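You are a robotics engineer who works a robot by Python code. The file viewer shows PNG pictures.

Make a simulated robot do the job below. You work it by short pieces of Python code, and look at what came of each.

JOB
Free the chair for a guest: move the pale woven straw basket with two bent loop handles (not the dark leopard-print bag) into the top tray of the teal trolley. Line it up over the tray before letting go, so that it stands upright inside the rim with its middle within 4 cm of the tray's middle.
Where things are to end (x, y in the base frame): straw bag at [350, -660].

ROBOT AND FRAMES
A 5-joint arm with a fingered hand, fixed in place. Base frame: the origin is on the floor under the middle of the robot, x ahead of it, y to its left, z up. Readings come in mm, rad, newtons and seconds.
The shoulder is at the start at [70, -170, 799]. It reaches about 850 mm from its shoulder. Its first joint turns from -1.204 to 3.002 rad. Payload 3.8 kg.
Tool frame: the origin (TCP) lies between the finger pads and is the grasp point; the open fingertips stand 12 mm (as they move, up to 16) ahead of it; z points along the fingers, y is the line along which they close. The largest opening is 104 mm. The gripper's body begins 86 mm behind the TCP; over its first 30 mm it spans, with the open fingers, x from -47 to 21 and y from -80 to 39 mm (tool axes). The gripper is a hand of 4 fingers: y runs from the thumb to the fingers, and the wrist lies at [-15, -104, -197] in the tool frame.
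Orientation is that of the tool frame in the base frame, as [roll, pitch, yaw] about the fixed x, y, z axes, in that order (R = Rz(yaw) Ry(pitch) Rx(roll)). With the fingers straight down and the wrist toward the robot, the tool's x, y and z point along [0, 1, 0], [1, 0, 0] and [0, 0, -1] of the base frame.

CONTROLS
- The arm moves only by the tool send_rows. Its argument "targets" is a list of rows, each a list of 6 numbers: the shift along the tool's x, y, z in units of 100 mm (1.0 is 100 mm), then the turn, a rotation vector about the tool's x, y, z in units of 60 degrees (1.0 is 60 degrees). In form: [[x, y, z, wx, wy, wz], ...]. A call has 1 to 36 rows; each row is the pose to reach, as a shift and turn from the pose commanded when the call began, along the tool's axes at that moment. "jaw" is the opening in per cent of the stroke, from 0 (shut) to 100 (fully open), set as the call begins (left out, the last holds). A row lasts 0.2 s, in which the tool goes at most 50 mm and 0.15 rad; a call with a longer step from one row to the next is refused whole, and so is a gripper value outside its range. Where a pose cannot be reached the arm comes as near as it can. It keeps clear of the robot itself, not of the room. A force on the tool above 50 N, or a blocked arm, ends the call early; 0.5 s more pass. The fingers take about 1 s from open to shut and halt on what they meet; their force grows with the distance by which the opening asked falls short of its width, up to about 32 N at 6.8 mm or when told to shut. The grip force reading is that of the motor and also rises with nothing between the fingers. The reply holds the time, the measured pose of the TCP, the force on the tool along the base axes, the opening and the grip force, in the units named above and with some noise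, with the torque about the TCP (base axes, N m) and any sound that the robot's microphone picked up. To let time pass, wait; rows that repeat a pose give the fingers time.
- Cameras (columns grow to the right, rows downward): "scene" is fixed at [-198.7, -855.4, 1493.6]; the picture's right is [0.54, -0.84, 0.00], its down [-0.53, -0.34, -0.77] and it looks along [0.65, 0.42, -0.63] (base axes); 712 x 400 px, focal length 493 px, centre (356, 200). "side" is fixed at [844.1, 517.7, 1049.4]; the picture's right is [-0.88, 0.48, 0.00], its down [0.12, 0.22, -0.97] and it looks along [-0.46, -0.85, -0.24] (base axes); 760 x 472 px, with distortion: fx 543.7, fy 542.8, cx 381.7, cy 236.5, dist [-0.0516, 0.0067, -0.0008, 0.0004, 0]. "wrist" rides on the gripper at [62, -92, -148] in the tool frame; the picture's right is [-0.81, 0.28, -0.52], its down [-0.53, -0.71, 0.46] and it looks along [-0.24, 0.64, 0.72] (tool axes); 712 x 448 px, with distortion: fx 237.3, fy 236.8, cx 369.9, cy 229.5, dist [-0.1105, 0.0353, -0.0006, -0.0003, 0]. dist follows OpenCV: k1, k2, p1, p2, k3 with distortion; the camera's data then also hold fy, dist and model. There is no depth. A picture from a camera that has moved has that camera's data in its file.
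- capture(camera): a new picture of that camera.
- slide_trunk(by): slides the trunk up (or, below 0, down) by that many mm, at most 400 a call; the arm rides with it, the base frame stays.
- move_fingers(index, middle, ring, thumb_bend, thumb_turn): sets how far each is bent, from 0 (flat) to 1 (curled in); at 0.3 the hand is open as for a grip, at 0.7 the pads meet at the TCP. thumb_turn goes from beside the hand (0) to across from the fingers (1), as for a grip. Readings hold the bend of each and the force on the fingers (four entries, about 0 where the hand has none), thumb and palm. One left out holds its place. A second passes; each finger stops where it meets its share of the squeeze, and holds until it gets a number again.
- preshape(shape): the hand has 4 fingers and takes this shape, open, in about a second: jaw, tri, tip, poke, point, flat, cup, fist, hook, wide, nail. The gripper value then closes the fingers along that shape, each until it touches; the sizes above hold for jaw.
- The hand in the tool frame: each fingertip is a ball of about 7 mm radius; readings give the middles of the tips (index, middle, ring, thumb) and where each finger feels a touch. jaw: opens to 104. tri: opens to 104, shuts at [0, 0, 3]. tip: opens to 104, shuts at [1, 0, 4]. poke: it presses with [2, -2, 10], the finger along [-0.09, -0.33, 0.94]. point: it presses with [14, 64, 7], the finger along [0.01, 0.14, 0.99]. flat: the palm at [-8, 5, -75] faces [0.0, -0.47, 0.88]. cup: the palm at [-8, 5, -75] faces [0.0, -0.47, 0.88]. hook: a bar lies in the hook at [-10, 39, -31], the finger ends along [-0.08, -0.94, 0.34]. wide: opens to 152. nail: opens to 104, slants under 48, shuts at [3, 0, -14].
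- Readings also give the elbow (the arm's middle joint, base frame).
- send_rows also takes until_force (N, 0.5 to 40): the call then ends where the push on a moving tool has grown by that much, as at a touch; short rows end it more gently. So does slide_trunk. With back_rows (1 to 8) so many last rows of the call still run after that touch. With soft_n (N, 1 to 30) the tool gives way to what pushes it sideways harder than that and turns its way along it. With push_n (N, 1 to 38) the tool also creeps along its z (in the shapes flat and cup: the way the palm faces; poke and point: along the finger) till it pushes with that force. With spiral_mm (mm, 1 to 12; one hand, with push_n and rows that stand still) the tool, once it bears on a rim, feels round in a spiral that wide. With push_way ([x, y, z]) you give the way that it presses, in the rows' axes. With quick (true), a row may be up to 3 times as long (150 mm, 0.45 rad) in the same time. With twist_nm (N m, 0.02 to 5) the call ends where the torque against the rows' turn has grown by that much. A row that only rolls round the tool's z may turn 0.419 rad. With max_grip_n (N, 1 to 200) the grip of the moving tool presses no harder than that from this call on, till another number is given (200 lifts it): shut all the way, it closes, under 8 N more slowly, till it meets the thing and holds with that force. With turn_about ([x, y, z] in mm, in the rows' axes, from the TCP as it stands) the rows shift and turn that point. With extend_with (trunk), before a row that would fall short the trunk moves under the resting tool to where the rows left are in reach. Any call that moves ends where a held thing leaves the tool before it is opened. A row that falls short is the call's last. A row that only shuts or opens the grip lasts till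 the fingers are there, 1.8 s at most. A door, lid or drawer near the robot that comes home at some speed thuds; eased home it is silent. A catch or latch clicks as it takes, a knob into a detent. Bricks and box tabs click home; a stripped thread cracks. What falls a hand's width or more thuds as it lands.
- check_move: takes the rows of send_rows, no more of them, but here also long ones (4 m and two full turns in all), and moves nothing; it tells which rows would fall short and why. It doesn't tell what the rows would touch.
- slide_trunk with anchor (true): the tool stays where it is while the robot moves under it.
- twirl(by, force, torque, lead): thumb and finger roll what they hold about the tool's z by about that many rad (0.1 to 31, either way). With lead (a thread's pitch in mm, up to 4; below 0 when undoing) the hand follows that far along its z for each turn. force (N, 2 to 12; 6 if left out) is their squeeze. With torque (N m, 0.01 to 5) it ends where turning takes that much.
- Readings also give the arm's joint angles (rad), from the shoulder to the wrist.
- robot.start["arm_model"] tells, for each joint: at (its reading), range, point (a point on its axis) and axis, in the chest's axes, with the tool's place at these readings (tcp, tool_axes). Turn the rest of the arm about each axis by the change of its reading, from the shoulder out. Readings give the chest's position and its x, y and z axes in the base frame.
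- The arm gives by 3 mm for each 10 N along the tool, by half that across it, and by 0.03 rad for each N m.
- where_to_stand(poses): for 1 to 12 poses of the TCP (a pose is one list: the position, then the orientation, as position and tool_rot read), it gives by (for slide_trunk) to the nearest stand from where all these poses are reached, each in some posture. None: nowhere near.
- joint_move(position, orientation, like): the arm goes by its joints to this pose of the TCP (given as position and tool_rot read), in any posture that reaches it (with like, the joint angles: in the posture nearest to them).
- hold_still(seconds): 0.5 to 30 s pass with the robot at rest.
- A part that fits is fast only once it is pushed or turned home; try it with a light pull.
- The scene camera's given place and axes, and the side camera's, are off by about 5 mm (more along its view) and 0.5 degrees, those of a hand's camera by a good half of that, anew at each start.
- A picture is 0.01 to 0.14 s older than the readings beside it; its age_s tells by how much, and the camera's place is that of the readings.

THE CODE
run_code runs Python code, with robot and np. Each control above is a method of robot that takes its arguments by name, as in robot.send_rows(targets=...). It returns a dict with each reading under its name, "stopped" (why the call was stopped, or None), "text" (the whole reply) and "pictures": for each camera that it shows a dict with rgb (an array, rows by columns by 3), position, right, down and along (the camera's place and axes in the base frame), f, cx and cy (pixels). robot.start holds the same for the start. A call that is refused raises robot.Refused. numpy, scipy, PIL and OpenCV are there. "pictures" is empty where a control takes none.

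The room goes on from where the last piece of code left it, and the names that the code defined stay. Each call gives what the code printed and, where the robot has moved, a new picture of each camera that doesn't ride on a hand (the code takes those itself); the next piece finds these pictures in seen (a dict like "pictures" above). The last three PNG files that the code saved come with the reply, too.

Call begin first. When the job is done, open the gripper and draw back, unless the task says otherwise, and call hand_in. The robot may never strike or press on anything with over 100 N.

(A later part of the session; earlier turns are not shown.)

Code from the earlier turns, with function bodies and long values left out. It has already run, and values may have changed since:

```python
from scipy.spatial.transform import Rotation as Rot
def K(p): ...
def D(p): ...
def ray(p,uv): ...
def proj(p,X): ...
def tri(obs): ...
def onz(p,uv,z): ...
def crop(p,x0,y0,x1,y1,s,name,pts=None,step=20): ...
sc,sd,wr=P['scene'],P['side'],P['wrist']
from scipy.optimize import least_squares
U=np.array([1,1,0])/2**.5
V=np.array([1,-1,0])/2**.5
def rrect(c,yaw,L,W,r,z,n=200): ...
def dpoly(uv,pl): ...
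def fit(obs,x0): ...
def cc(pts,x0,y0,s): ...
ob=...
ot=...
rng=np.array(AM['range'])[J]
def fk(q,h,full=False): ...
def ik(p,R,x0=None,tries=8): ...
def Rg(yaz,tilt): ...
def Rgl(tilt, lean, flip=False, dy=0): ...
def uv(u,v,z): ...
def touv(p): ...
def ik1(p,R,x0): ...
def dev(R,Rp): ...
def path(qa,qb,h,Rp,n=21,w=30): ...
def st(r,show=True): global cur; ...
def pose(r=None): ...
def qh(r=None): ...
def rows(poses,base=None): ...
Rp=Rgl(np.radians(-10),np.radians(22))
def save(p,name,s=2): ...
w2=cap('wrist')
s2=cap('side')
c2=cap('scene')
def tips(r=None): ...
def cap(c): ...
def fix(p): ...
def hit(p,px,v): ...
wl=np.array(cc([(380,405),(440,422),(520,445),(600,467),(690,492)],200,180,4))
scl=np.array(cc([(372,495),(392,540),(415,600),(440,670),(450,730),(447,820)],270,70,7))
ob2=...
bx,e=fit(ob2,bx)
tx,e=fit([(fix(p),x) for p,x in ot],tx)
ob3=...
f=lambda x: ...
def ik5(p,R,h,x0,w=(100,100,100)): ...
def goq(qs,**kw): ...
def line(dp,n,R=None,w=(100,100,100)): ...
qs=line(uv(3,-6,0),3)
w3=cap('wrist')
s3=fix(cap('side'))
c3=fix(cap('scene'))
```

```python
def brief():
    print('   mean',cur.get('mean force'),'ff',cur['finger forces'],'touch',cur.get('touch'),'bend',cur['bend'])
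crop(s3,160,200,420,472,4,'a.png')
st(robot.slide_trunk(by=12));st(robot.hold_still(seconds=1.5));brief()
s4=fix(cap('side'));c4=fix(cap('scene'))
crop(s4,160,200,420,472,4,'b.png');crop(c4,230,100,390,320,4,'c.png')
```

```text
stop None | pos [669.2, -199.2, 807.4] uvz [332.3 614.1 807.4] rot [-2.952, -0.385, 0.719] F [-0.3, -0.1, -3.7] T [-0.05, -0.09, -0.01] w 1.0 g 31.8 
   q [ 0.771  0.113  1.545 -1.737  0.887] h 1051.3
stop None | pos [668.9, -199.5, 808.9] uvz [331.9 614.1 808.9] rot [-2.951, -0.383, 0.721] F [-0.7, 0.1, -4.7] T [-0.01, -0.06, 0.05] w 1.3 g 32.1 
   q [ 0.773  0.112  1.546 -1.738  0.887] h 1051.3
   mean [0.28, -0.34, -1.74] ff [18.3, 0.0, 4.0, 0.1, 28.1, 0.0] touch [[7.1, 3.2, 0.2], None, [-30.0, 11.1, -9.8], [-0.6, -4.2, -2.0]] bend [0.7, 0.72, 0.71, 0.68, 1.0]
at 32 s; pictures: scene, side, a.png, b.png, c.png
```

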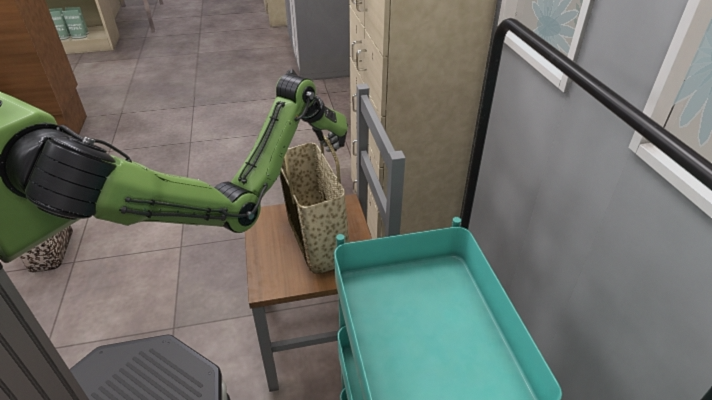

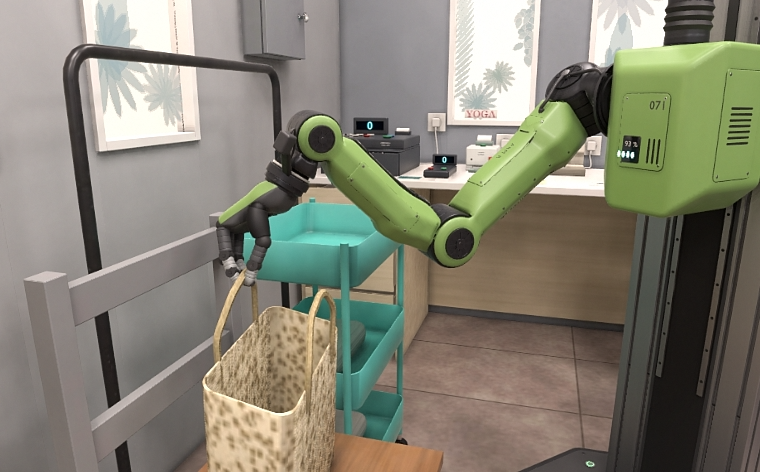

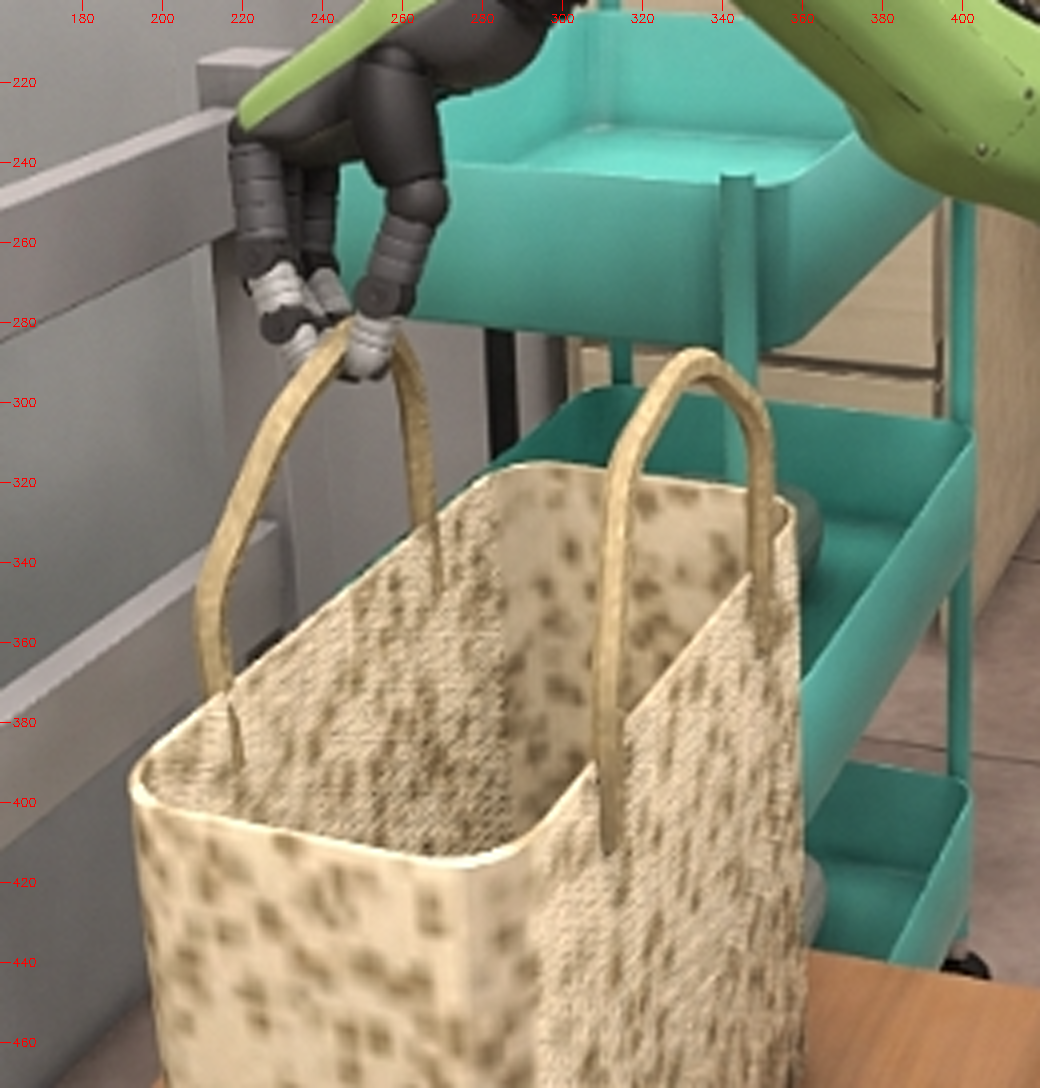

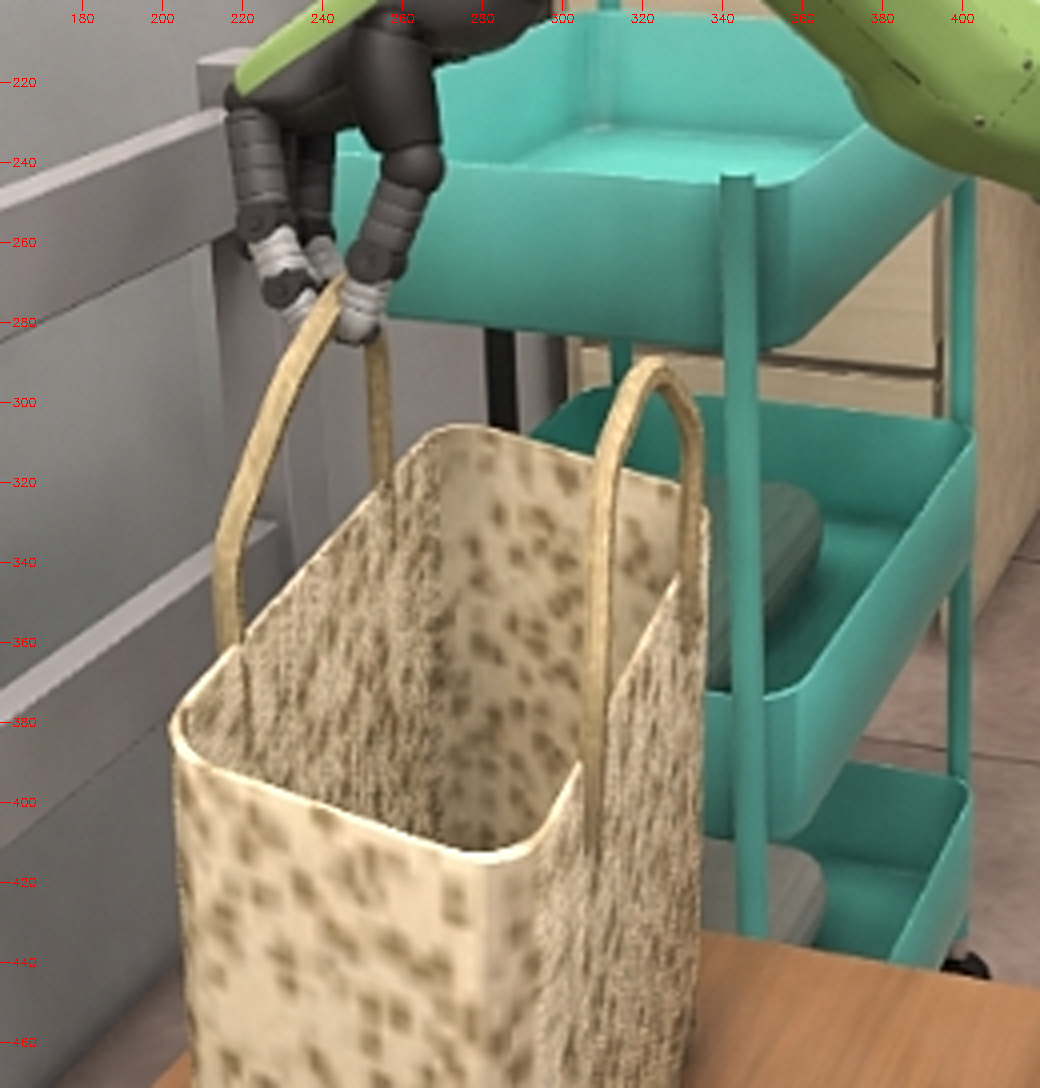

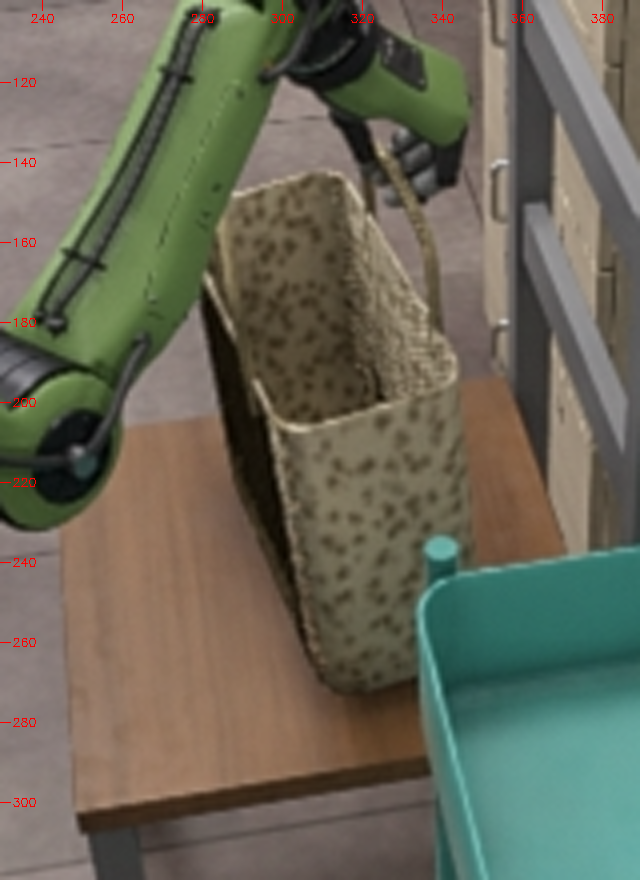

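```python
for i in range(2):
    st(robot.hold_still(seconds=1));brief()
st(robot.send_rows(targets=[[0]*6]*5,jaw=0,max_grip_n=15));brief()
st(robot.hold_still(seconds=1.5));brief()
s4=fix(cap('side'));c4=fix(cap('scene'));w4=cap('wrist')
crop(s4,160,200,420,472,4,'b.png');crop(c4,230,100,390,320,4,'c.png');crop(w4,160,180,520,448,3,'a.png',pts=tips())
```

```text
stop None | pos [668.6, -199.0, 807.9] uvz [332.1 613.5 807.9] rot [-2.951, -0.383, 0.721] F [-0.5, 0.5, -4.4] T [-0.02, -0.05, 0.04] w 0.8 g 32.3 
   q [ 0.773  0.112  1.545 -1.738  0.887] h 1051.3
   mean [-0.07, -0.38, -2.66] ff [19.5, 0.1, 2.0, 0.0, 27.3, 0.0] touch [[7.1, 4.1, -1.6], None, [-28.8, 11.9, -9.7], [1.7, -4.1, -2.7]] bend [0.71, 0.73, 0.71, 0.68, 1.0]
stop None | pos [668.8, -199.2, 809.2] uvz [332.1 613.8 809.2] rot [-2.955, -0.385, 0.721] F [-0.8, -1.0, -1.5] T [0.0, -0.06, 0.01] w 0.8 g 31.7 
   q [ 0.775  0.112  1.546 -1.738  0.887] h 1051.4
   mean [-0.12, -0.47, -3.05] ff [18.6, 0.1, 2.3, 0.0, 27.8, 0.1] touch [[7.2, 3.7, -3.1], None, [-30.7, 14.3, -13.4], [2.6, -4.6, -4.1]] bend [0.71, 0.73, 0.71, 0.68, 1.0]
stop None | pos [669.5, -198.6, 810.8] uvz [333.  613.8 810.8] rot [-2.953, -0.385, 0.721] F [-0.9, -1.7, -0.2] T [0.04, -0.03, -0.02] w 0.0 g 15.6 
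   q [ 0.777  0.112  1.545 -1.742  0.887] h 1050.4
   mean [-0.74, -0.9, -1.97] ff [4.1, 0.0, 1.5, 0.0, 12.0, 0.0] touch [[8.3, 4.8, -12.2], None, [-33.0, 13.4, -18.0], [1.5, -2.2, -4.9]] bend [0.71, 0.72, 0.71, 0.71, 1.0]
stop None | pos [669.2, -200.9, 807.9] uvz [331.1 615.3 807.9] rot [-2.949, -0.381, 0.72] F [-0.1, 0.2, -3.8] T [-0.08, -0.01, -0.03] w 0.0 g 14.9 
   q [ 0.773  0.113  1.543 -1.74   0.885] h 1051.2
   mean [-0.25, -0.8, -1.71] ff [12.5, 0.1, 2.9, 0.1, 14.9, 0.0] touch [[12.2, 0.4, -4.9], None, [-32.8, 13.4, -17.7], [2.4, -5.6, -9.3]] bend [0.71, 0.73, 0.71, 0.72, 1.0]
at 37 s; pictures: scene, side, b.png, c.png, a.png
```

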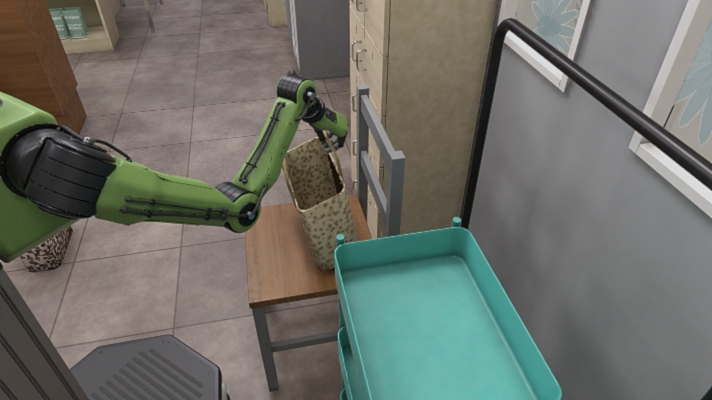

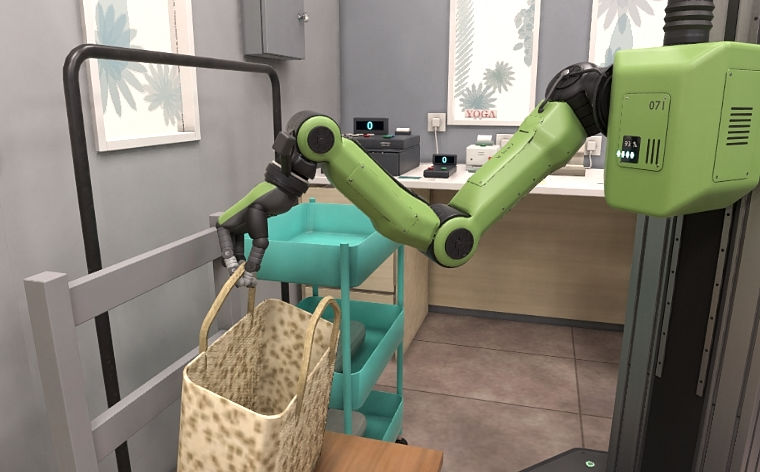

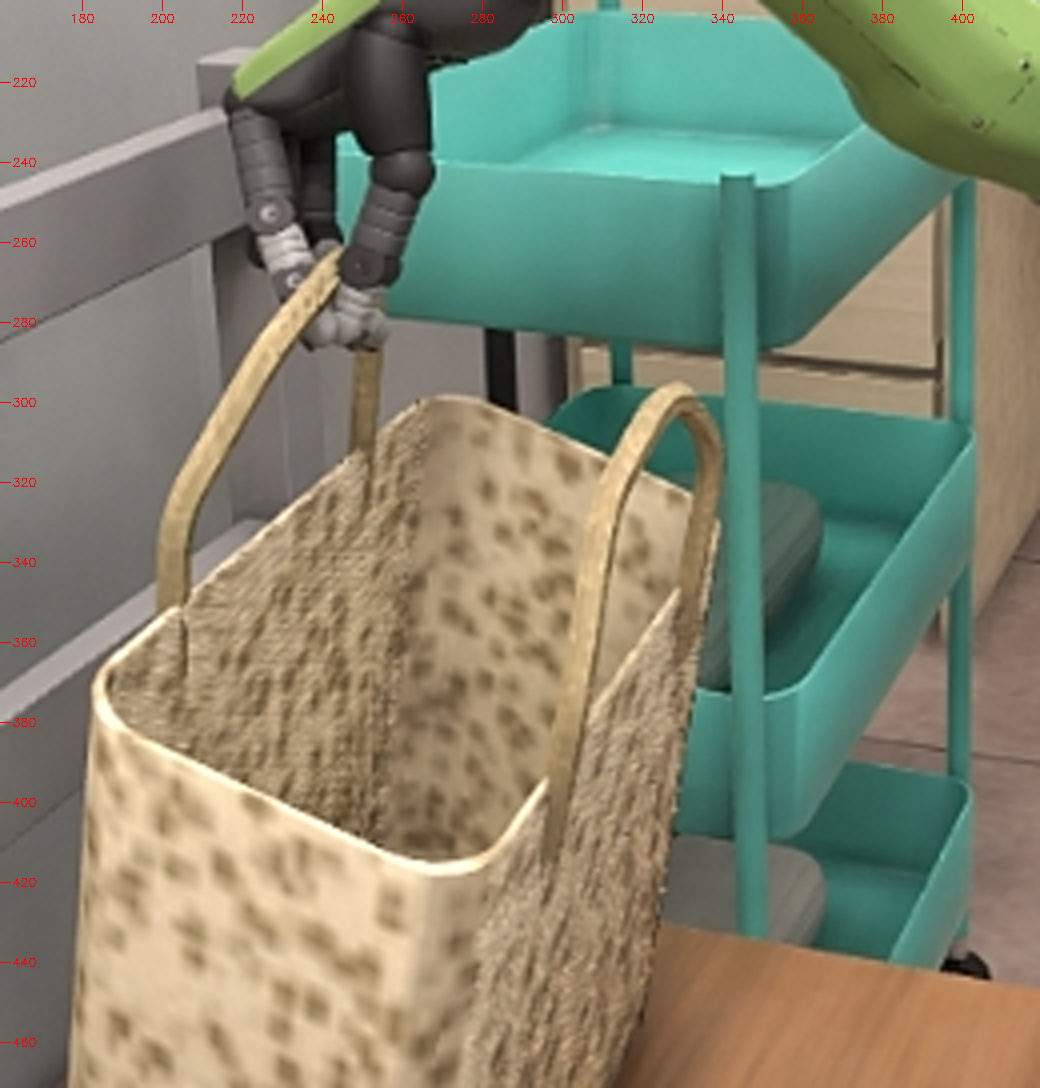

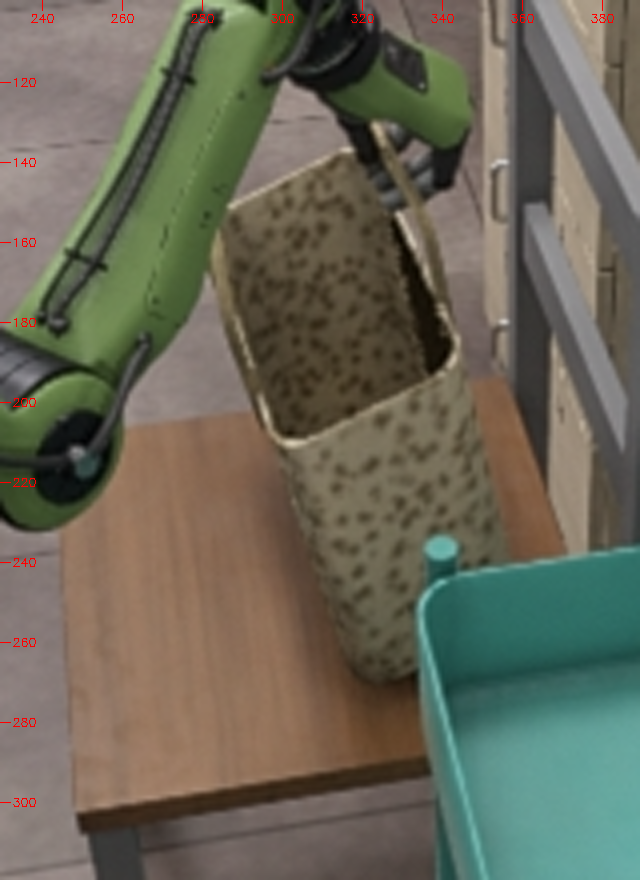

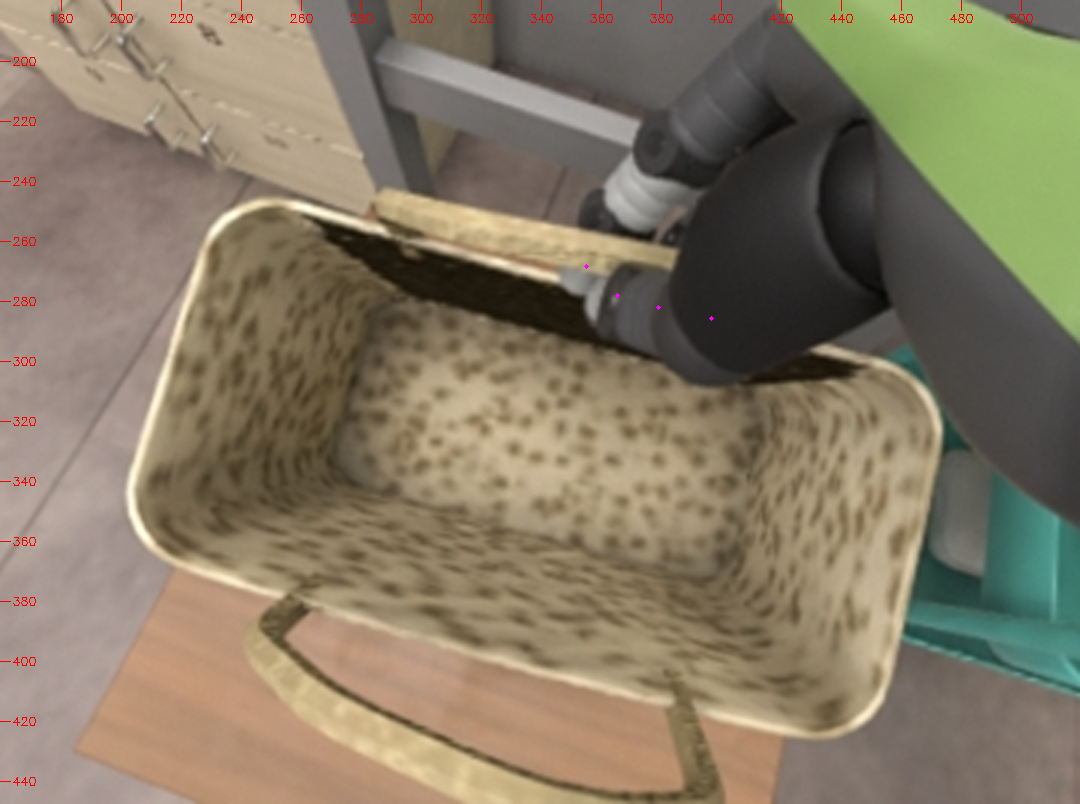

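```python
print(cur['fingertips'])
for i in range(2):
    st(robot.slide_trunk(by=20,until_force=12));brief()
st(robot.hold_still(seconds=2));brief();print(cur['fingertips'])
s4=fix(cap('side'));c4=fix(cap('scene'));w4=cap('wrist')
crop(s4,160,170,420,472,3,'b.png');crop(c4,230,80,400,320,4,'c.png');crop(w4,160,180,520,448,3,'a.png',pts=tips())
```

```text
[[11.1, -0.1, 3.5], [-11.2, -1.0, 1.5], [-26.9, 3.8, 0.5], [1.2, -4.3, 1.0]]
stop None | pos [668.2, -198.5, 827.1] uvz [332.1 612.8 827.1] rot [-2.95, -0.383, 0.717] F [0.7, -0.9, -4.4] T [-0.02, -0.03, -0.03] w 0.0 g 15.0 
   q [ 0.775  0.112  1.546 -1.742  0.887] h 1070.0
   mean None ff [3.5, 0.0, 0.0, 0.0, 1.2, 0.1] touch [[5.2, 4.8, -11.7], None, None, [-2.0, -6.7, -19.2]] bend [0.7, 0.72, 0.72, 0.71, 1.0]
stop None | pos [668.1, -199.5, 849.5] uvz [331.4 613.5 849.5] rot [-2.95, -0.383, 0.717] F [-0.1, -0.6, -4.5] T [0.0, -0.01, 0.01] w 0.0 g 15.3 
   q [ 0.777  0.112  1.546 -1.745  0.887] h 1088.2
   mean None ff [5.2, 0.0, 1.3, 0.0, 2.4, 0.0] touch [[5.8, 3.6, -11.5], None, [-33.3, 10.4, -19.5], [-1.6, -7.0, -18.7]] bend [0.7, 0.72, 0.72, 0.71, 1.0]
stop None | pos [668.1, -199.6, 849.4] uvz [331.3 613.6 849.4] rot [-2.95, -0.383, 0.717] F [-0.1, 0.0, -5.3] T [-0.02, 0.02, 0.0] w 0.0 g 15.0 
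   q [ 0.777  0.112  1.546 -1.745  0.887] h 1088.2
   mean [-0.03, 0.04, -4.31] ff [10.5, 0.1, 2.7, 0.0, 19.6, 0.0] touch [[8.5, 1.6, -12.5], None, [-32.8, 11.4, -20.2], [-0.4, -3.1, -4.3]] bend [0.7, 0.72, 0.72, 0.72, 1.0]
[[6.6, 2.1, 4.1], [-11.2, -0.9, 2.1], [-27.0, -1.3, -0.3], [-0.6, -4.7, 1.6]]
at 43 s; pictures: scene, side, b.png, c.png, a.png
```

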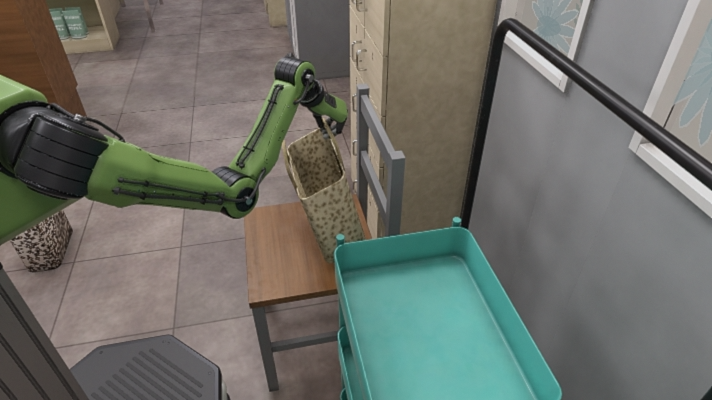

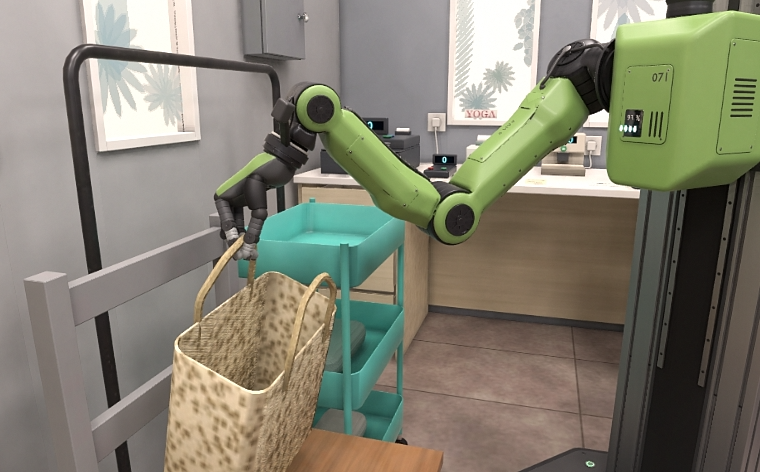

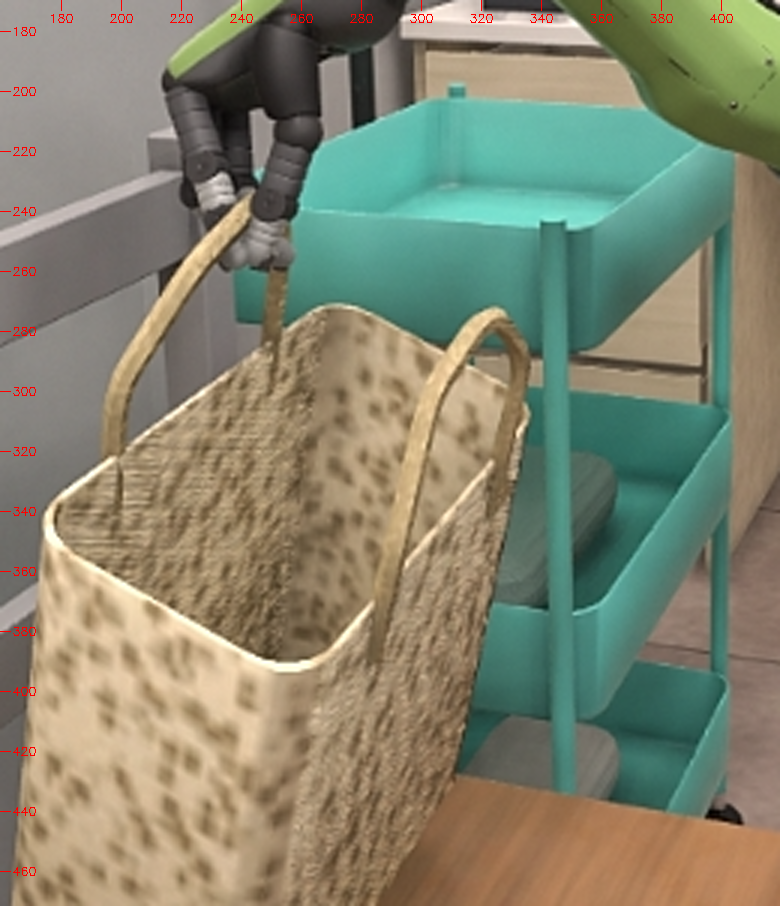

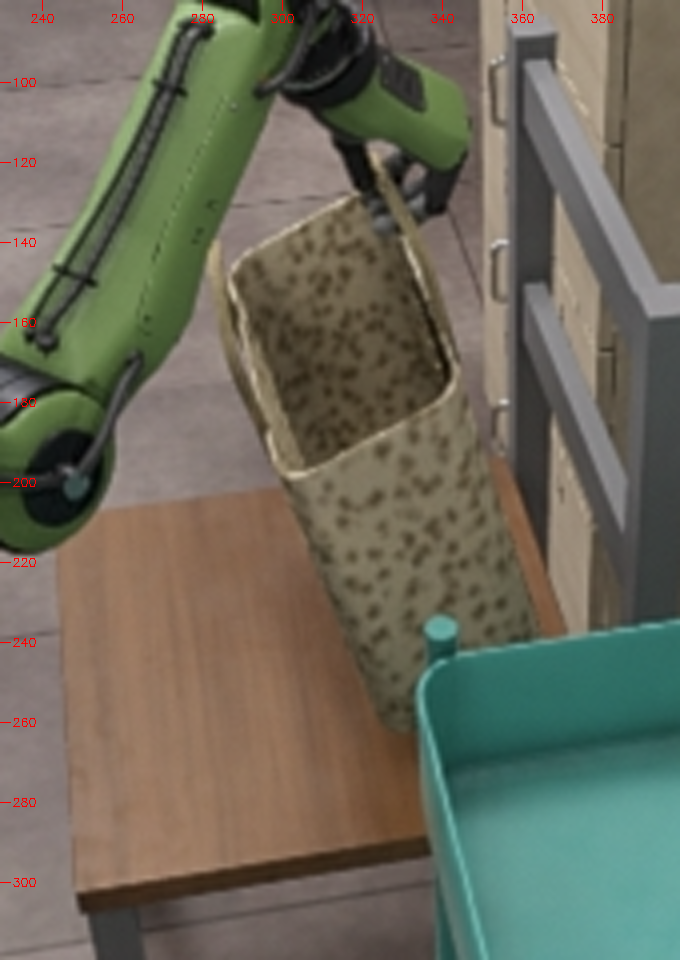

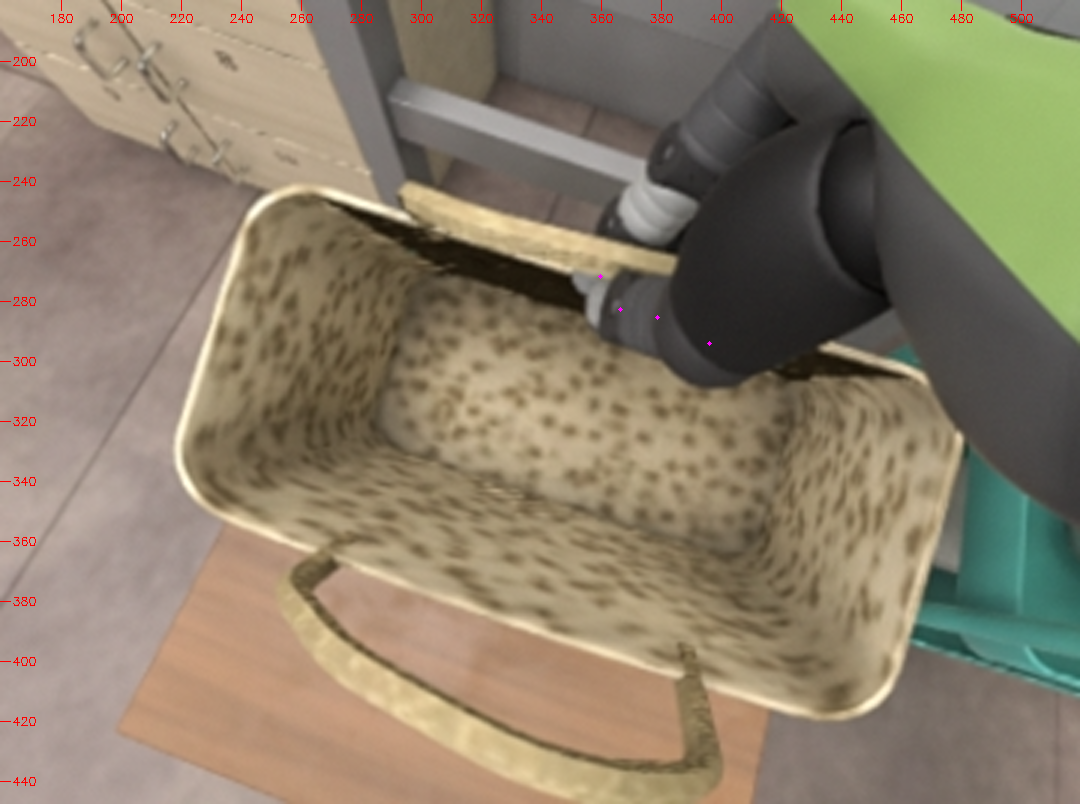

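```python
q,h=qh();p0,_=fk(q,h)
n=10;qs=[];qq=q
for s in (1-np.cos(np.linspace(0,np.pi,n+1)[1:]))/2:
    qq=ik5(p0+uv(0,-40,10)*s,Rp,h,qq);qs.append(qq)
print(qs[-1],dev(fk(qs[-1],h)[1],Rp))
goq(qs+qs[-1:]);brief()
st(robot.hold_still(seconds=1.5));brief()
st(robot.slide_trunk(by=150,until_force=15));brief()
st(robot.hold_still(seconds=1));brief();print(cur['fingertips'])
w4=cap('wrist');save(w4,'w.png')
```

```text
[ 0.731  0.069  1.693 -1.848  0.9  ] (np.float64(2.4), np.float64(1.5))
stop None | pos [640.2, -171.4, 858.8] uvz [331.5 573.9 858.8] rot [-2.922, -0.403, 0.732] F [0.4, -0.6, -4.8] T [-0.01, -0.03, 0.0] w 0.0 g 15.4 
   q [ 0.731  0.068  1.693 -1.848  0.895] h 1088.2
   mean None ff [7.8, 0.0, 2.7, 0.1, 5.6, 0.0] touch [[7.7, 3.0, -11.7], None, [-33.0, 12.4, -20.5], [-1.1, -8.0, -18.8]] bend [0.7, 0.72, 0.72, 0.72, 1.0]
stop None | pos [640.0, -171.1, 858.8] uvz [331.6 573.5 858.8] rot [-2.922, -0.403, 0.732] F [0.1, 0.0, -4.3] T [-0.03, 0.0, 0.02] w 0.0 g 14.9 
   q [ 0.731  0.068  1.693 -1.85   0.895] h 1088.2
   mean [-0.06, -0.01, -4.54] ff [4.9, 0.0, 2.0, 0.0, 4.1, 0.1] touch [[9.0, 2.8, -12.2], None, [-32.5, 11.5, -21.3], [-0.8, -8.6, -18.4]] bend [0.71, 0.72, 0.72, 0.71, 1.0]
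stop None | pos [640.1, -169.4, 1007.3] uvz [ 332.8  572.4 1007.3] rot [-2.921, -0.404, 0.732] F [-0.1, -0.3, -4.5] T [0.03, 0.01, 0.01] w 0.0 g 14.8 
   q [ 0.733  0.068  1.691 -1.85   0.895] h 1237.1
   mean None ff [4.6, 0.0, 1.5, 0.0, 3.1, 0.0] touch [[7.0, 4.2, -12.5], None, [-32.9, 11.1, -21.6], [-1.7, -7.2, -19.2]] bend [0.7, 0.72, 0.72, 0.71, 1.0]
stop None | pos [640.5, -171.3, 1009.0] uvz [ 331.8  574.  1009. ] rot [-2.921, -0.404, 0.732] F [0.2, 1.2, -4.5] T [0.01, -0.04, 0.0] w 0.0 g 15.3 
   q [ 0.733  0.068  1.695 -1.852  0.895] h 1237.1
   mean [0.08, -0.18, -4.27] ff [4.5, 0.0, 1.5, 0.1, 3.1, 0.1] touch [[7.4, 4.6, -11.7], None, [-33.2, 10.9, -21.1], [-1.3, -7.8, -19.1]] bend [0.7, 0.72, 0.72, 0.71, 1.0]
[[5.5, 3.3, 4.6], [-11.2, -0.9, 2.1], [-27.4, -1.2, 0.0], [-1.4, -4.9, 2.1]]
at 58 s; pictures: scene, side, w.png
```

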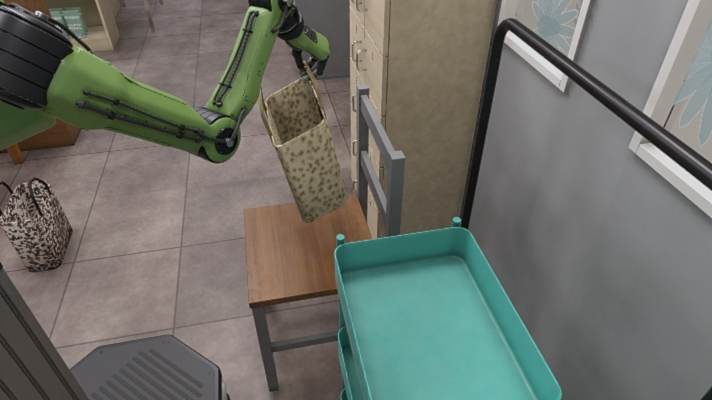

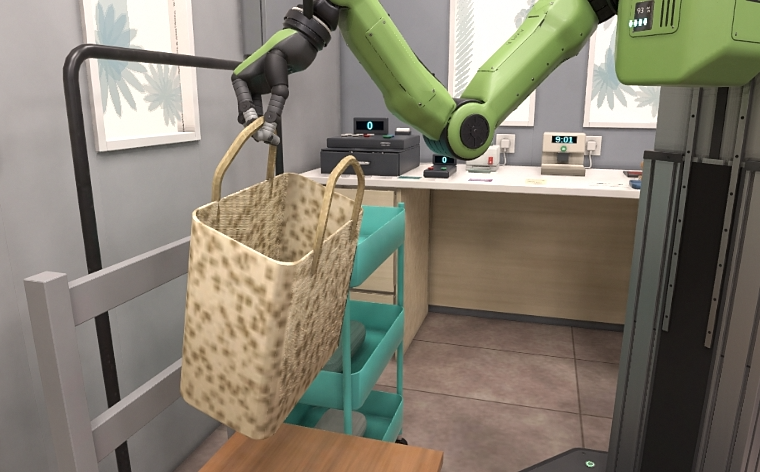

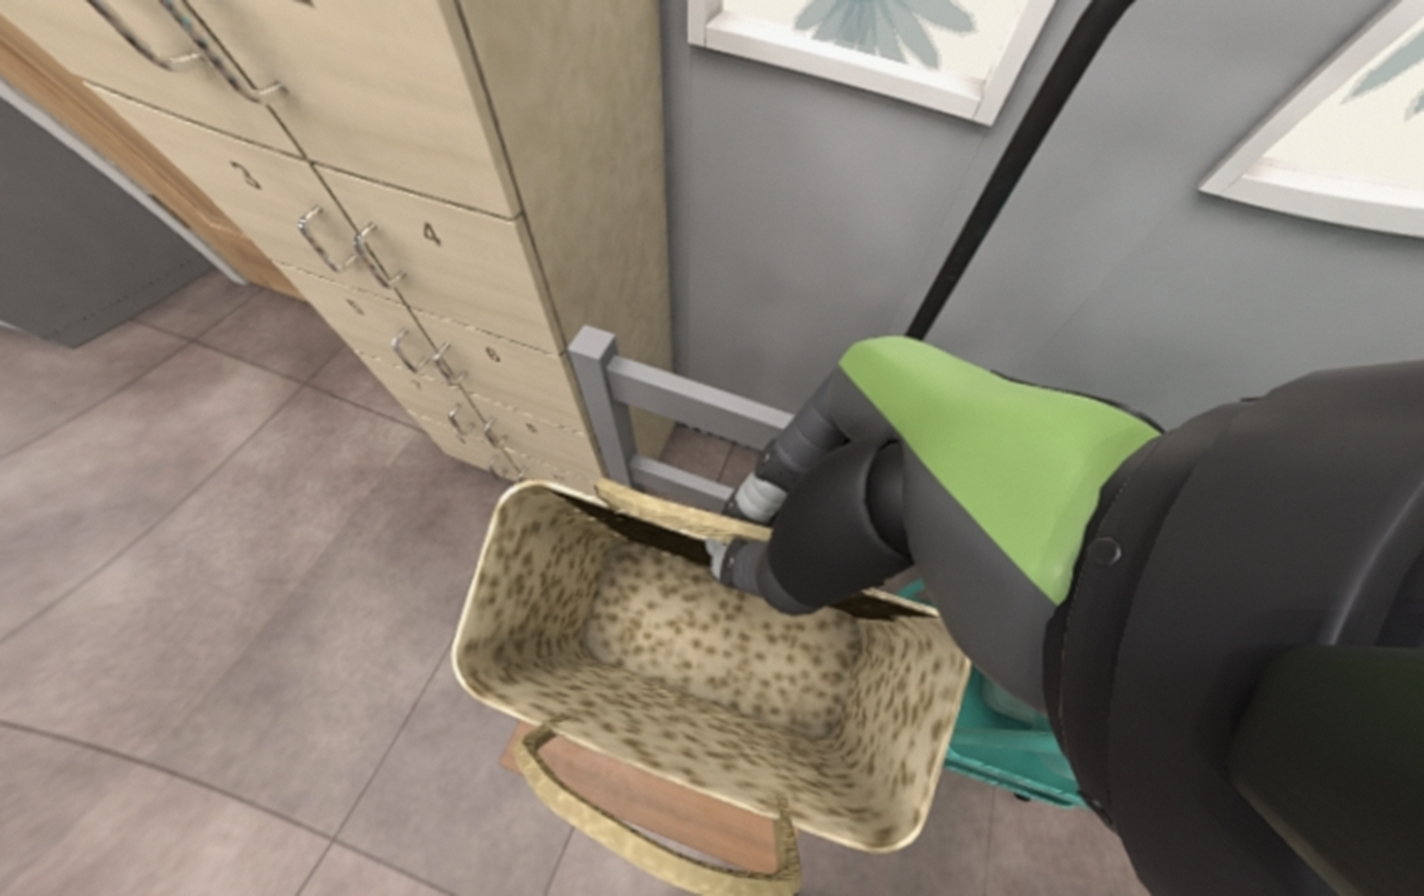

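```python
s5=fix(cap('side'));c5=fix(cap('scene'))
crop(s5,160,100,400,460,3,'b.png');crop(c5,240,40,380,240,5,'c.png')
# tray floor height
fl=[(fix(sc),cc([(130,365),(300,335),(500,302),(660,281),(712,300),(800,465),(900,655),(1000,850),(1070,985)],320,200,5)),(fix(sd),cc([(540,313),(700,320),(880,330)],220,180,6))]
f=lambda x:np.concatenate([dpoly(np.array(a),proj(p,rrect(tx[:2],tx[2],tx[3]-x[1],tx[4]-x[1],25,x[0],400))) for p,a in fl])
s=least_squares(f,[685,8]);print('floor',s.x,np.abs(s.fun).mean())
def ikw(p,R,h,x0,wu=30,wv=200,wz=200):
    def f(q):
        a,B=fk(q,h);r=Rot.from_matrix(B@R.T).as_rotvec();return np.r_[(a-p)*3,wu*r@U,wv*r@V,wz*r[2],1*(q-x0)]
    return least_squares(f,np.clip(x0,rng[:,0]+.031,rng[:,1]-.031),bounds=(rng[:,0]+.03,rng[:,1]-.03)).x
def rv(R,Rr=Rp):
    r=np.degrees(Rot.from_matrix(R@Rr.T).as_rotvec());return np.array([r@U,r@V,r[2]]).round(1)
for h in [920,960,1000,1040]:
    print(h);q=np.array([2.1,1.1,.5,-1.8,-.2])
    for v,z in [(674,1044),(730,1035),(789,1015)]:
        q=ikw(uv(-229,v,z),Rp,h,q);p,R=fk(q,h);print('  ',q.round(2),touv(p),rv(R))
```

```text
floor [687.613  11.686] 0.20373169060669413
920
   [ 2.59  1.12  0.2  -1.98 -0.27] [-230.4  692.3 1045.4] [-7.  21.1 15.1]
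   [ 2.17  1.05  0.57 -1.98 -0.19] [-229.6  732.6 1035.2] [-6.   2.2  1.6]
   [ 2.18  1.05  0.4  -1.69 -0.22] [-229.   788.9 1014.9] [-13.   -0.   -0.1]
960
   [ 2.53  1.16  0.14 -1.98 -0.25] [-229.9  693.2 1043.5] [-0.4 21.9 14.3]
   [ 2.13  1.08  0.48 -1.98 -0.17] [-229.6  732.8 1034.9] [1.  2.6 1.7]
   [ 2.14  1.08  0.33 -1.68 -0.21] [-229.   788.9 1015. ] [-7.5 -0.  -0.1]
1000
   [ 2.45  1.2   0.1  -1.98 -0.23] [-229.5  692.7 1041.5] [ 6.8 21.1 12.6]
   [ 2.06  1.1   0.42 -1.98 -0.15] [-229.3  731.5 1034.8] [7.8 1.5 1. ]
   [ 2.11  1.1   0.24 -1.65 -0.21] [-229.  789. 1015.] [-2.9 -0.  -0. ]
1040
   [ 2.33  1.22  0.07 -1.98 -0.2 ] [-229.4  690.3 1039.8] [14.4 18.7 10. ]
   [ 1.99  1.12  0.35 -1.96 -0.13] [-229.1  730.1 1035.1] [13.9  0.   0.1]
   [ 2.08  1.12  0.15 -1.59 -0.21] [-229.  789. 1015.] [0.7 0.  0. ]
at 58 s; pictures: b.png, c.png
```

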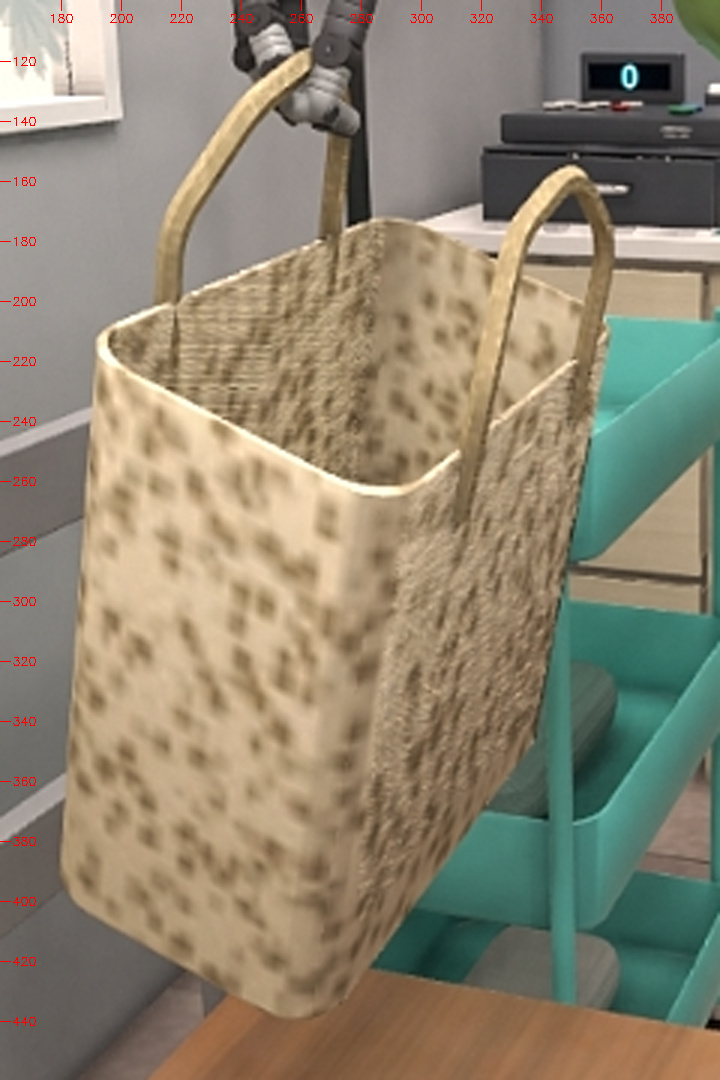

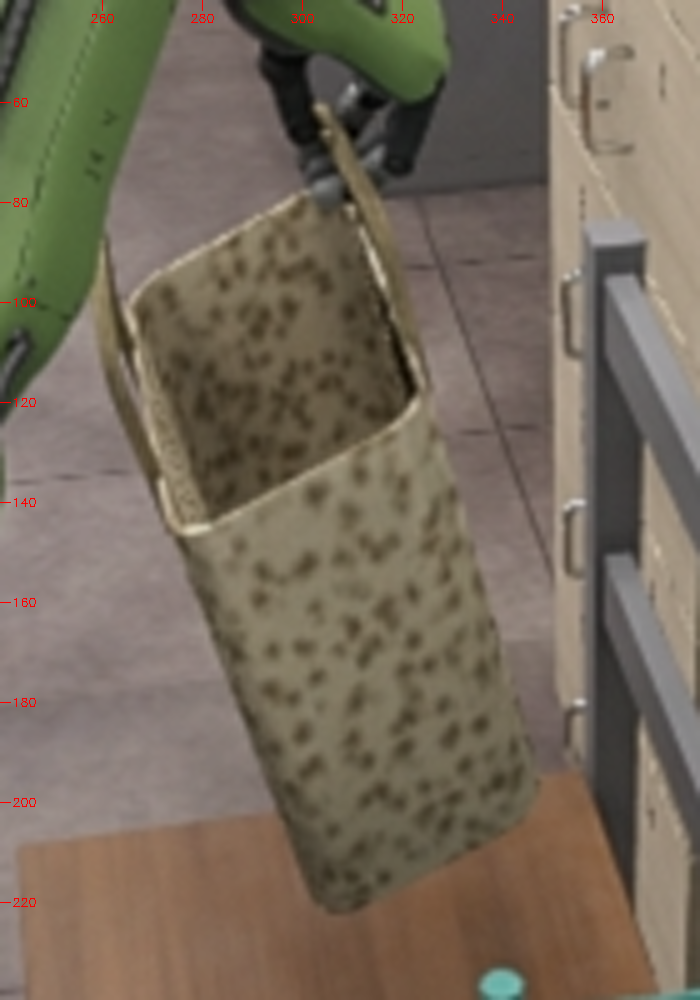

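```python
def arc(th,vc=716,zf=688):
    # TCP for the basket tilted by th about its robot-side bottom edge
    a,b=149,348
    return uv(-229,vc-76+a*np.cos(th)-b*np.sin(th),zf+a*np.sin(th)+b*np.cos(th)-13)
for h in [700,750,800,850,900,1100,1150,1200]:
    print(h);q=np.array([2.1,1.0,.7,-1.7,-.2]) if h<1000 else np.array([1.7,1.1,.3,-1.7,-.2])
    for th in [0,9,18]:
        q=ikw(arc(np.radians(th)),Rp,h,q,wu=10,wv=200,wz=60);p,R=fk(q,h);print('  ',q.round(2),touv(p),rv(R))
```

```text
700
   [ 2.53  0.88  0.42 -1.35 -0.4 ] [-229.  789. 1023.] [-51.8   0.   -0.6]
   [ 2.47  0.86  0.69 -1.62 -0.35] [-229.   732.7 1042. ] [-49.3   0.   -0.2]
   [ 2.44  0.84  0.93 -1.86 -0.31] [-229.   674.2 1052. ] [-48.2   0.1   0.1]
750
   [ 2.43  0.92  0.49 -1.48 -0.35] [-229.  789. 1023.] [-42.7   0.   -0.4]
   [ 2.38  0.9   0.74 -1.75 -0.3 ] [-229.   732.7 1042. ] [-40.    0.   -0.1]
   [ 2.4   0.89  0.91 -1.98 -0.31] [-229.3  675.1 1052.5] [-38.5   0.2   3. ]
800
   [ 2.35  0.96  0.51 -1.58 -0.3 ] [-229.  789. 1023.] [-33.9   0.   -0.3]
   [ 2.3   0.95  0.76 -1.85 -0.25] [-229.   732.7 1042. ] [-30.4   0.   -0.1]
   [ 2.63  0.93  0.47 -1.98 -0.6 ] [-229.6  676.8 1053.1] [-34.3   2.9  25.3]
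850
   [ 2.28  1.    0.49 -1.65 -0.26] [-229.  789. 1023.] [-25.3   0.   -0.3]
   [ 2.23  0.99  0.73 -1.93 -0.22] [-229.   732.7 1042. ] [-20.6   0.   -0.1]
   [ 2.71  1.    0.26 -1.98 -0.77] [-229.6  677.9 1053.3] [-32.7   5.1  37. ]
900
   [ 2.21  1.03  0.44 -1.68 -0.24] [-229.  789. 1023.] [-17.2   0.   -0.2]
   [ 2.16  1.03  0.66 -1.98 -0.19] [-229.   732.8 1042. ] [-11.    0.1   0.5]
   [ 2.74  1.07  0.12 -1.98 -0.89] [-229.5  679.2 1053.3] [-31.4   7.2  45. ]
1100
   [ 2.    1.14  0.06 -1.53 -0.12] [-229.   788.8 1023.2] [ 6.8 -0.9 -4.7]
   [ 1.96  1.14  0.19 -1.86 -0.14] [-229.   732.7 1042. ] [18.3  0.   0.2]
   [ 2.13  1.2   0.06 -1.98 -0.45] [-231.5  686.3 1049.4] [16.7  6.7 21.5]
1150
   [ 1.83  1.13  0.06 -1.51  0.11] [-229.   788.6 1023.8] [ 15.   -3.4 -16.6]
   [ 1.91  1.16  0.06 -1.76 -0.1 ] [-229.   732.7 1042.2] [22.4 -0.7 -2.4]
   [ 1.91  1.18  0.06 -1.98 -0.26] [-230.6  679.8 1050.5] [30.9  1.5  9.7]
1200
   [ 1.66  1.1   0.06 -1.48  0.35] [-228.9  788.7 1024.5] [ 20.8  -6.7 -29.1]
   [ 1.72  1.14  0.06 -1.73  0.16] [-229.2  732.5 1043.4] [ 31.   -5.3 -17. ]
   [ 1.71  1.16  0.06 -1.97  0.04] [-229.4  674.2 1053.2] [43.6 -4.3 -8. ]
at 58 s; pictures: none, as the robot has not moved
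```

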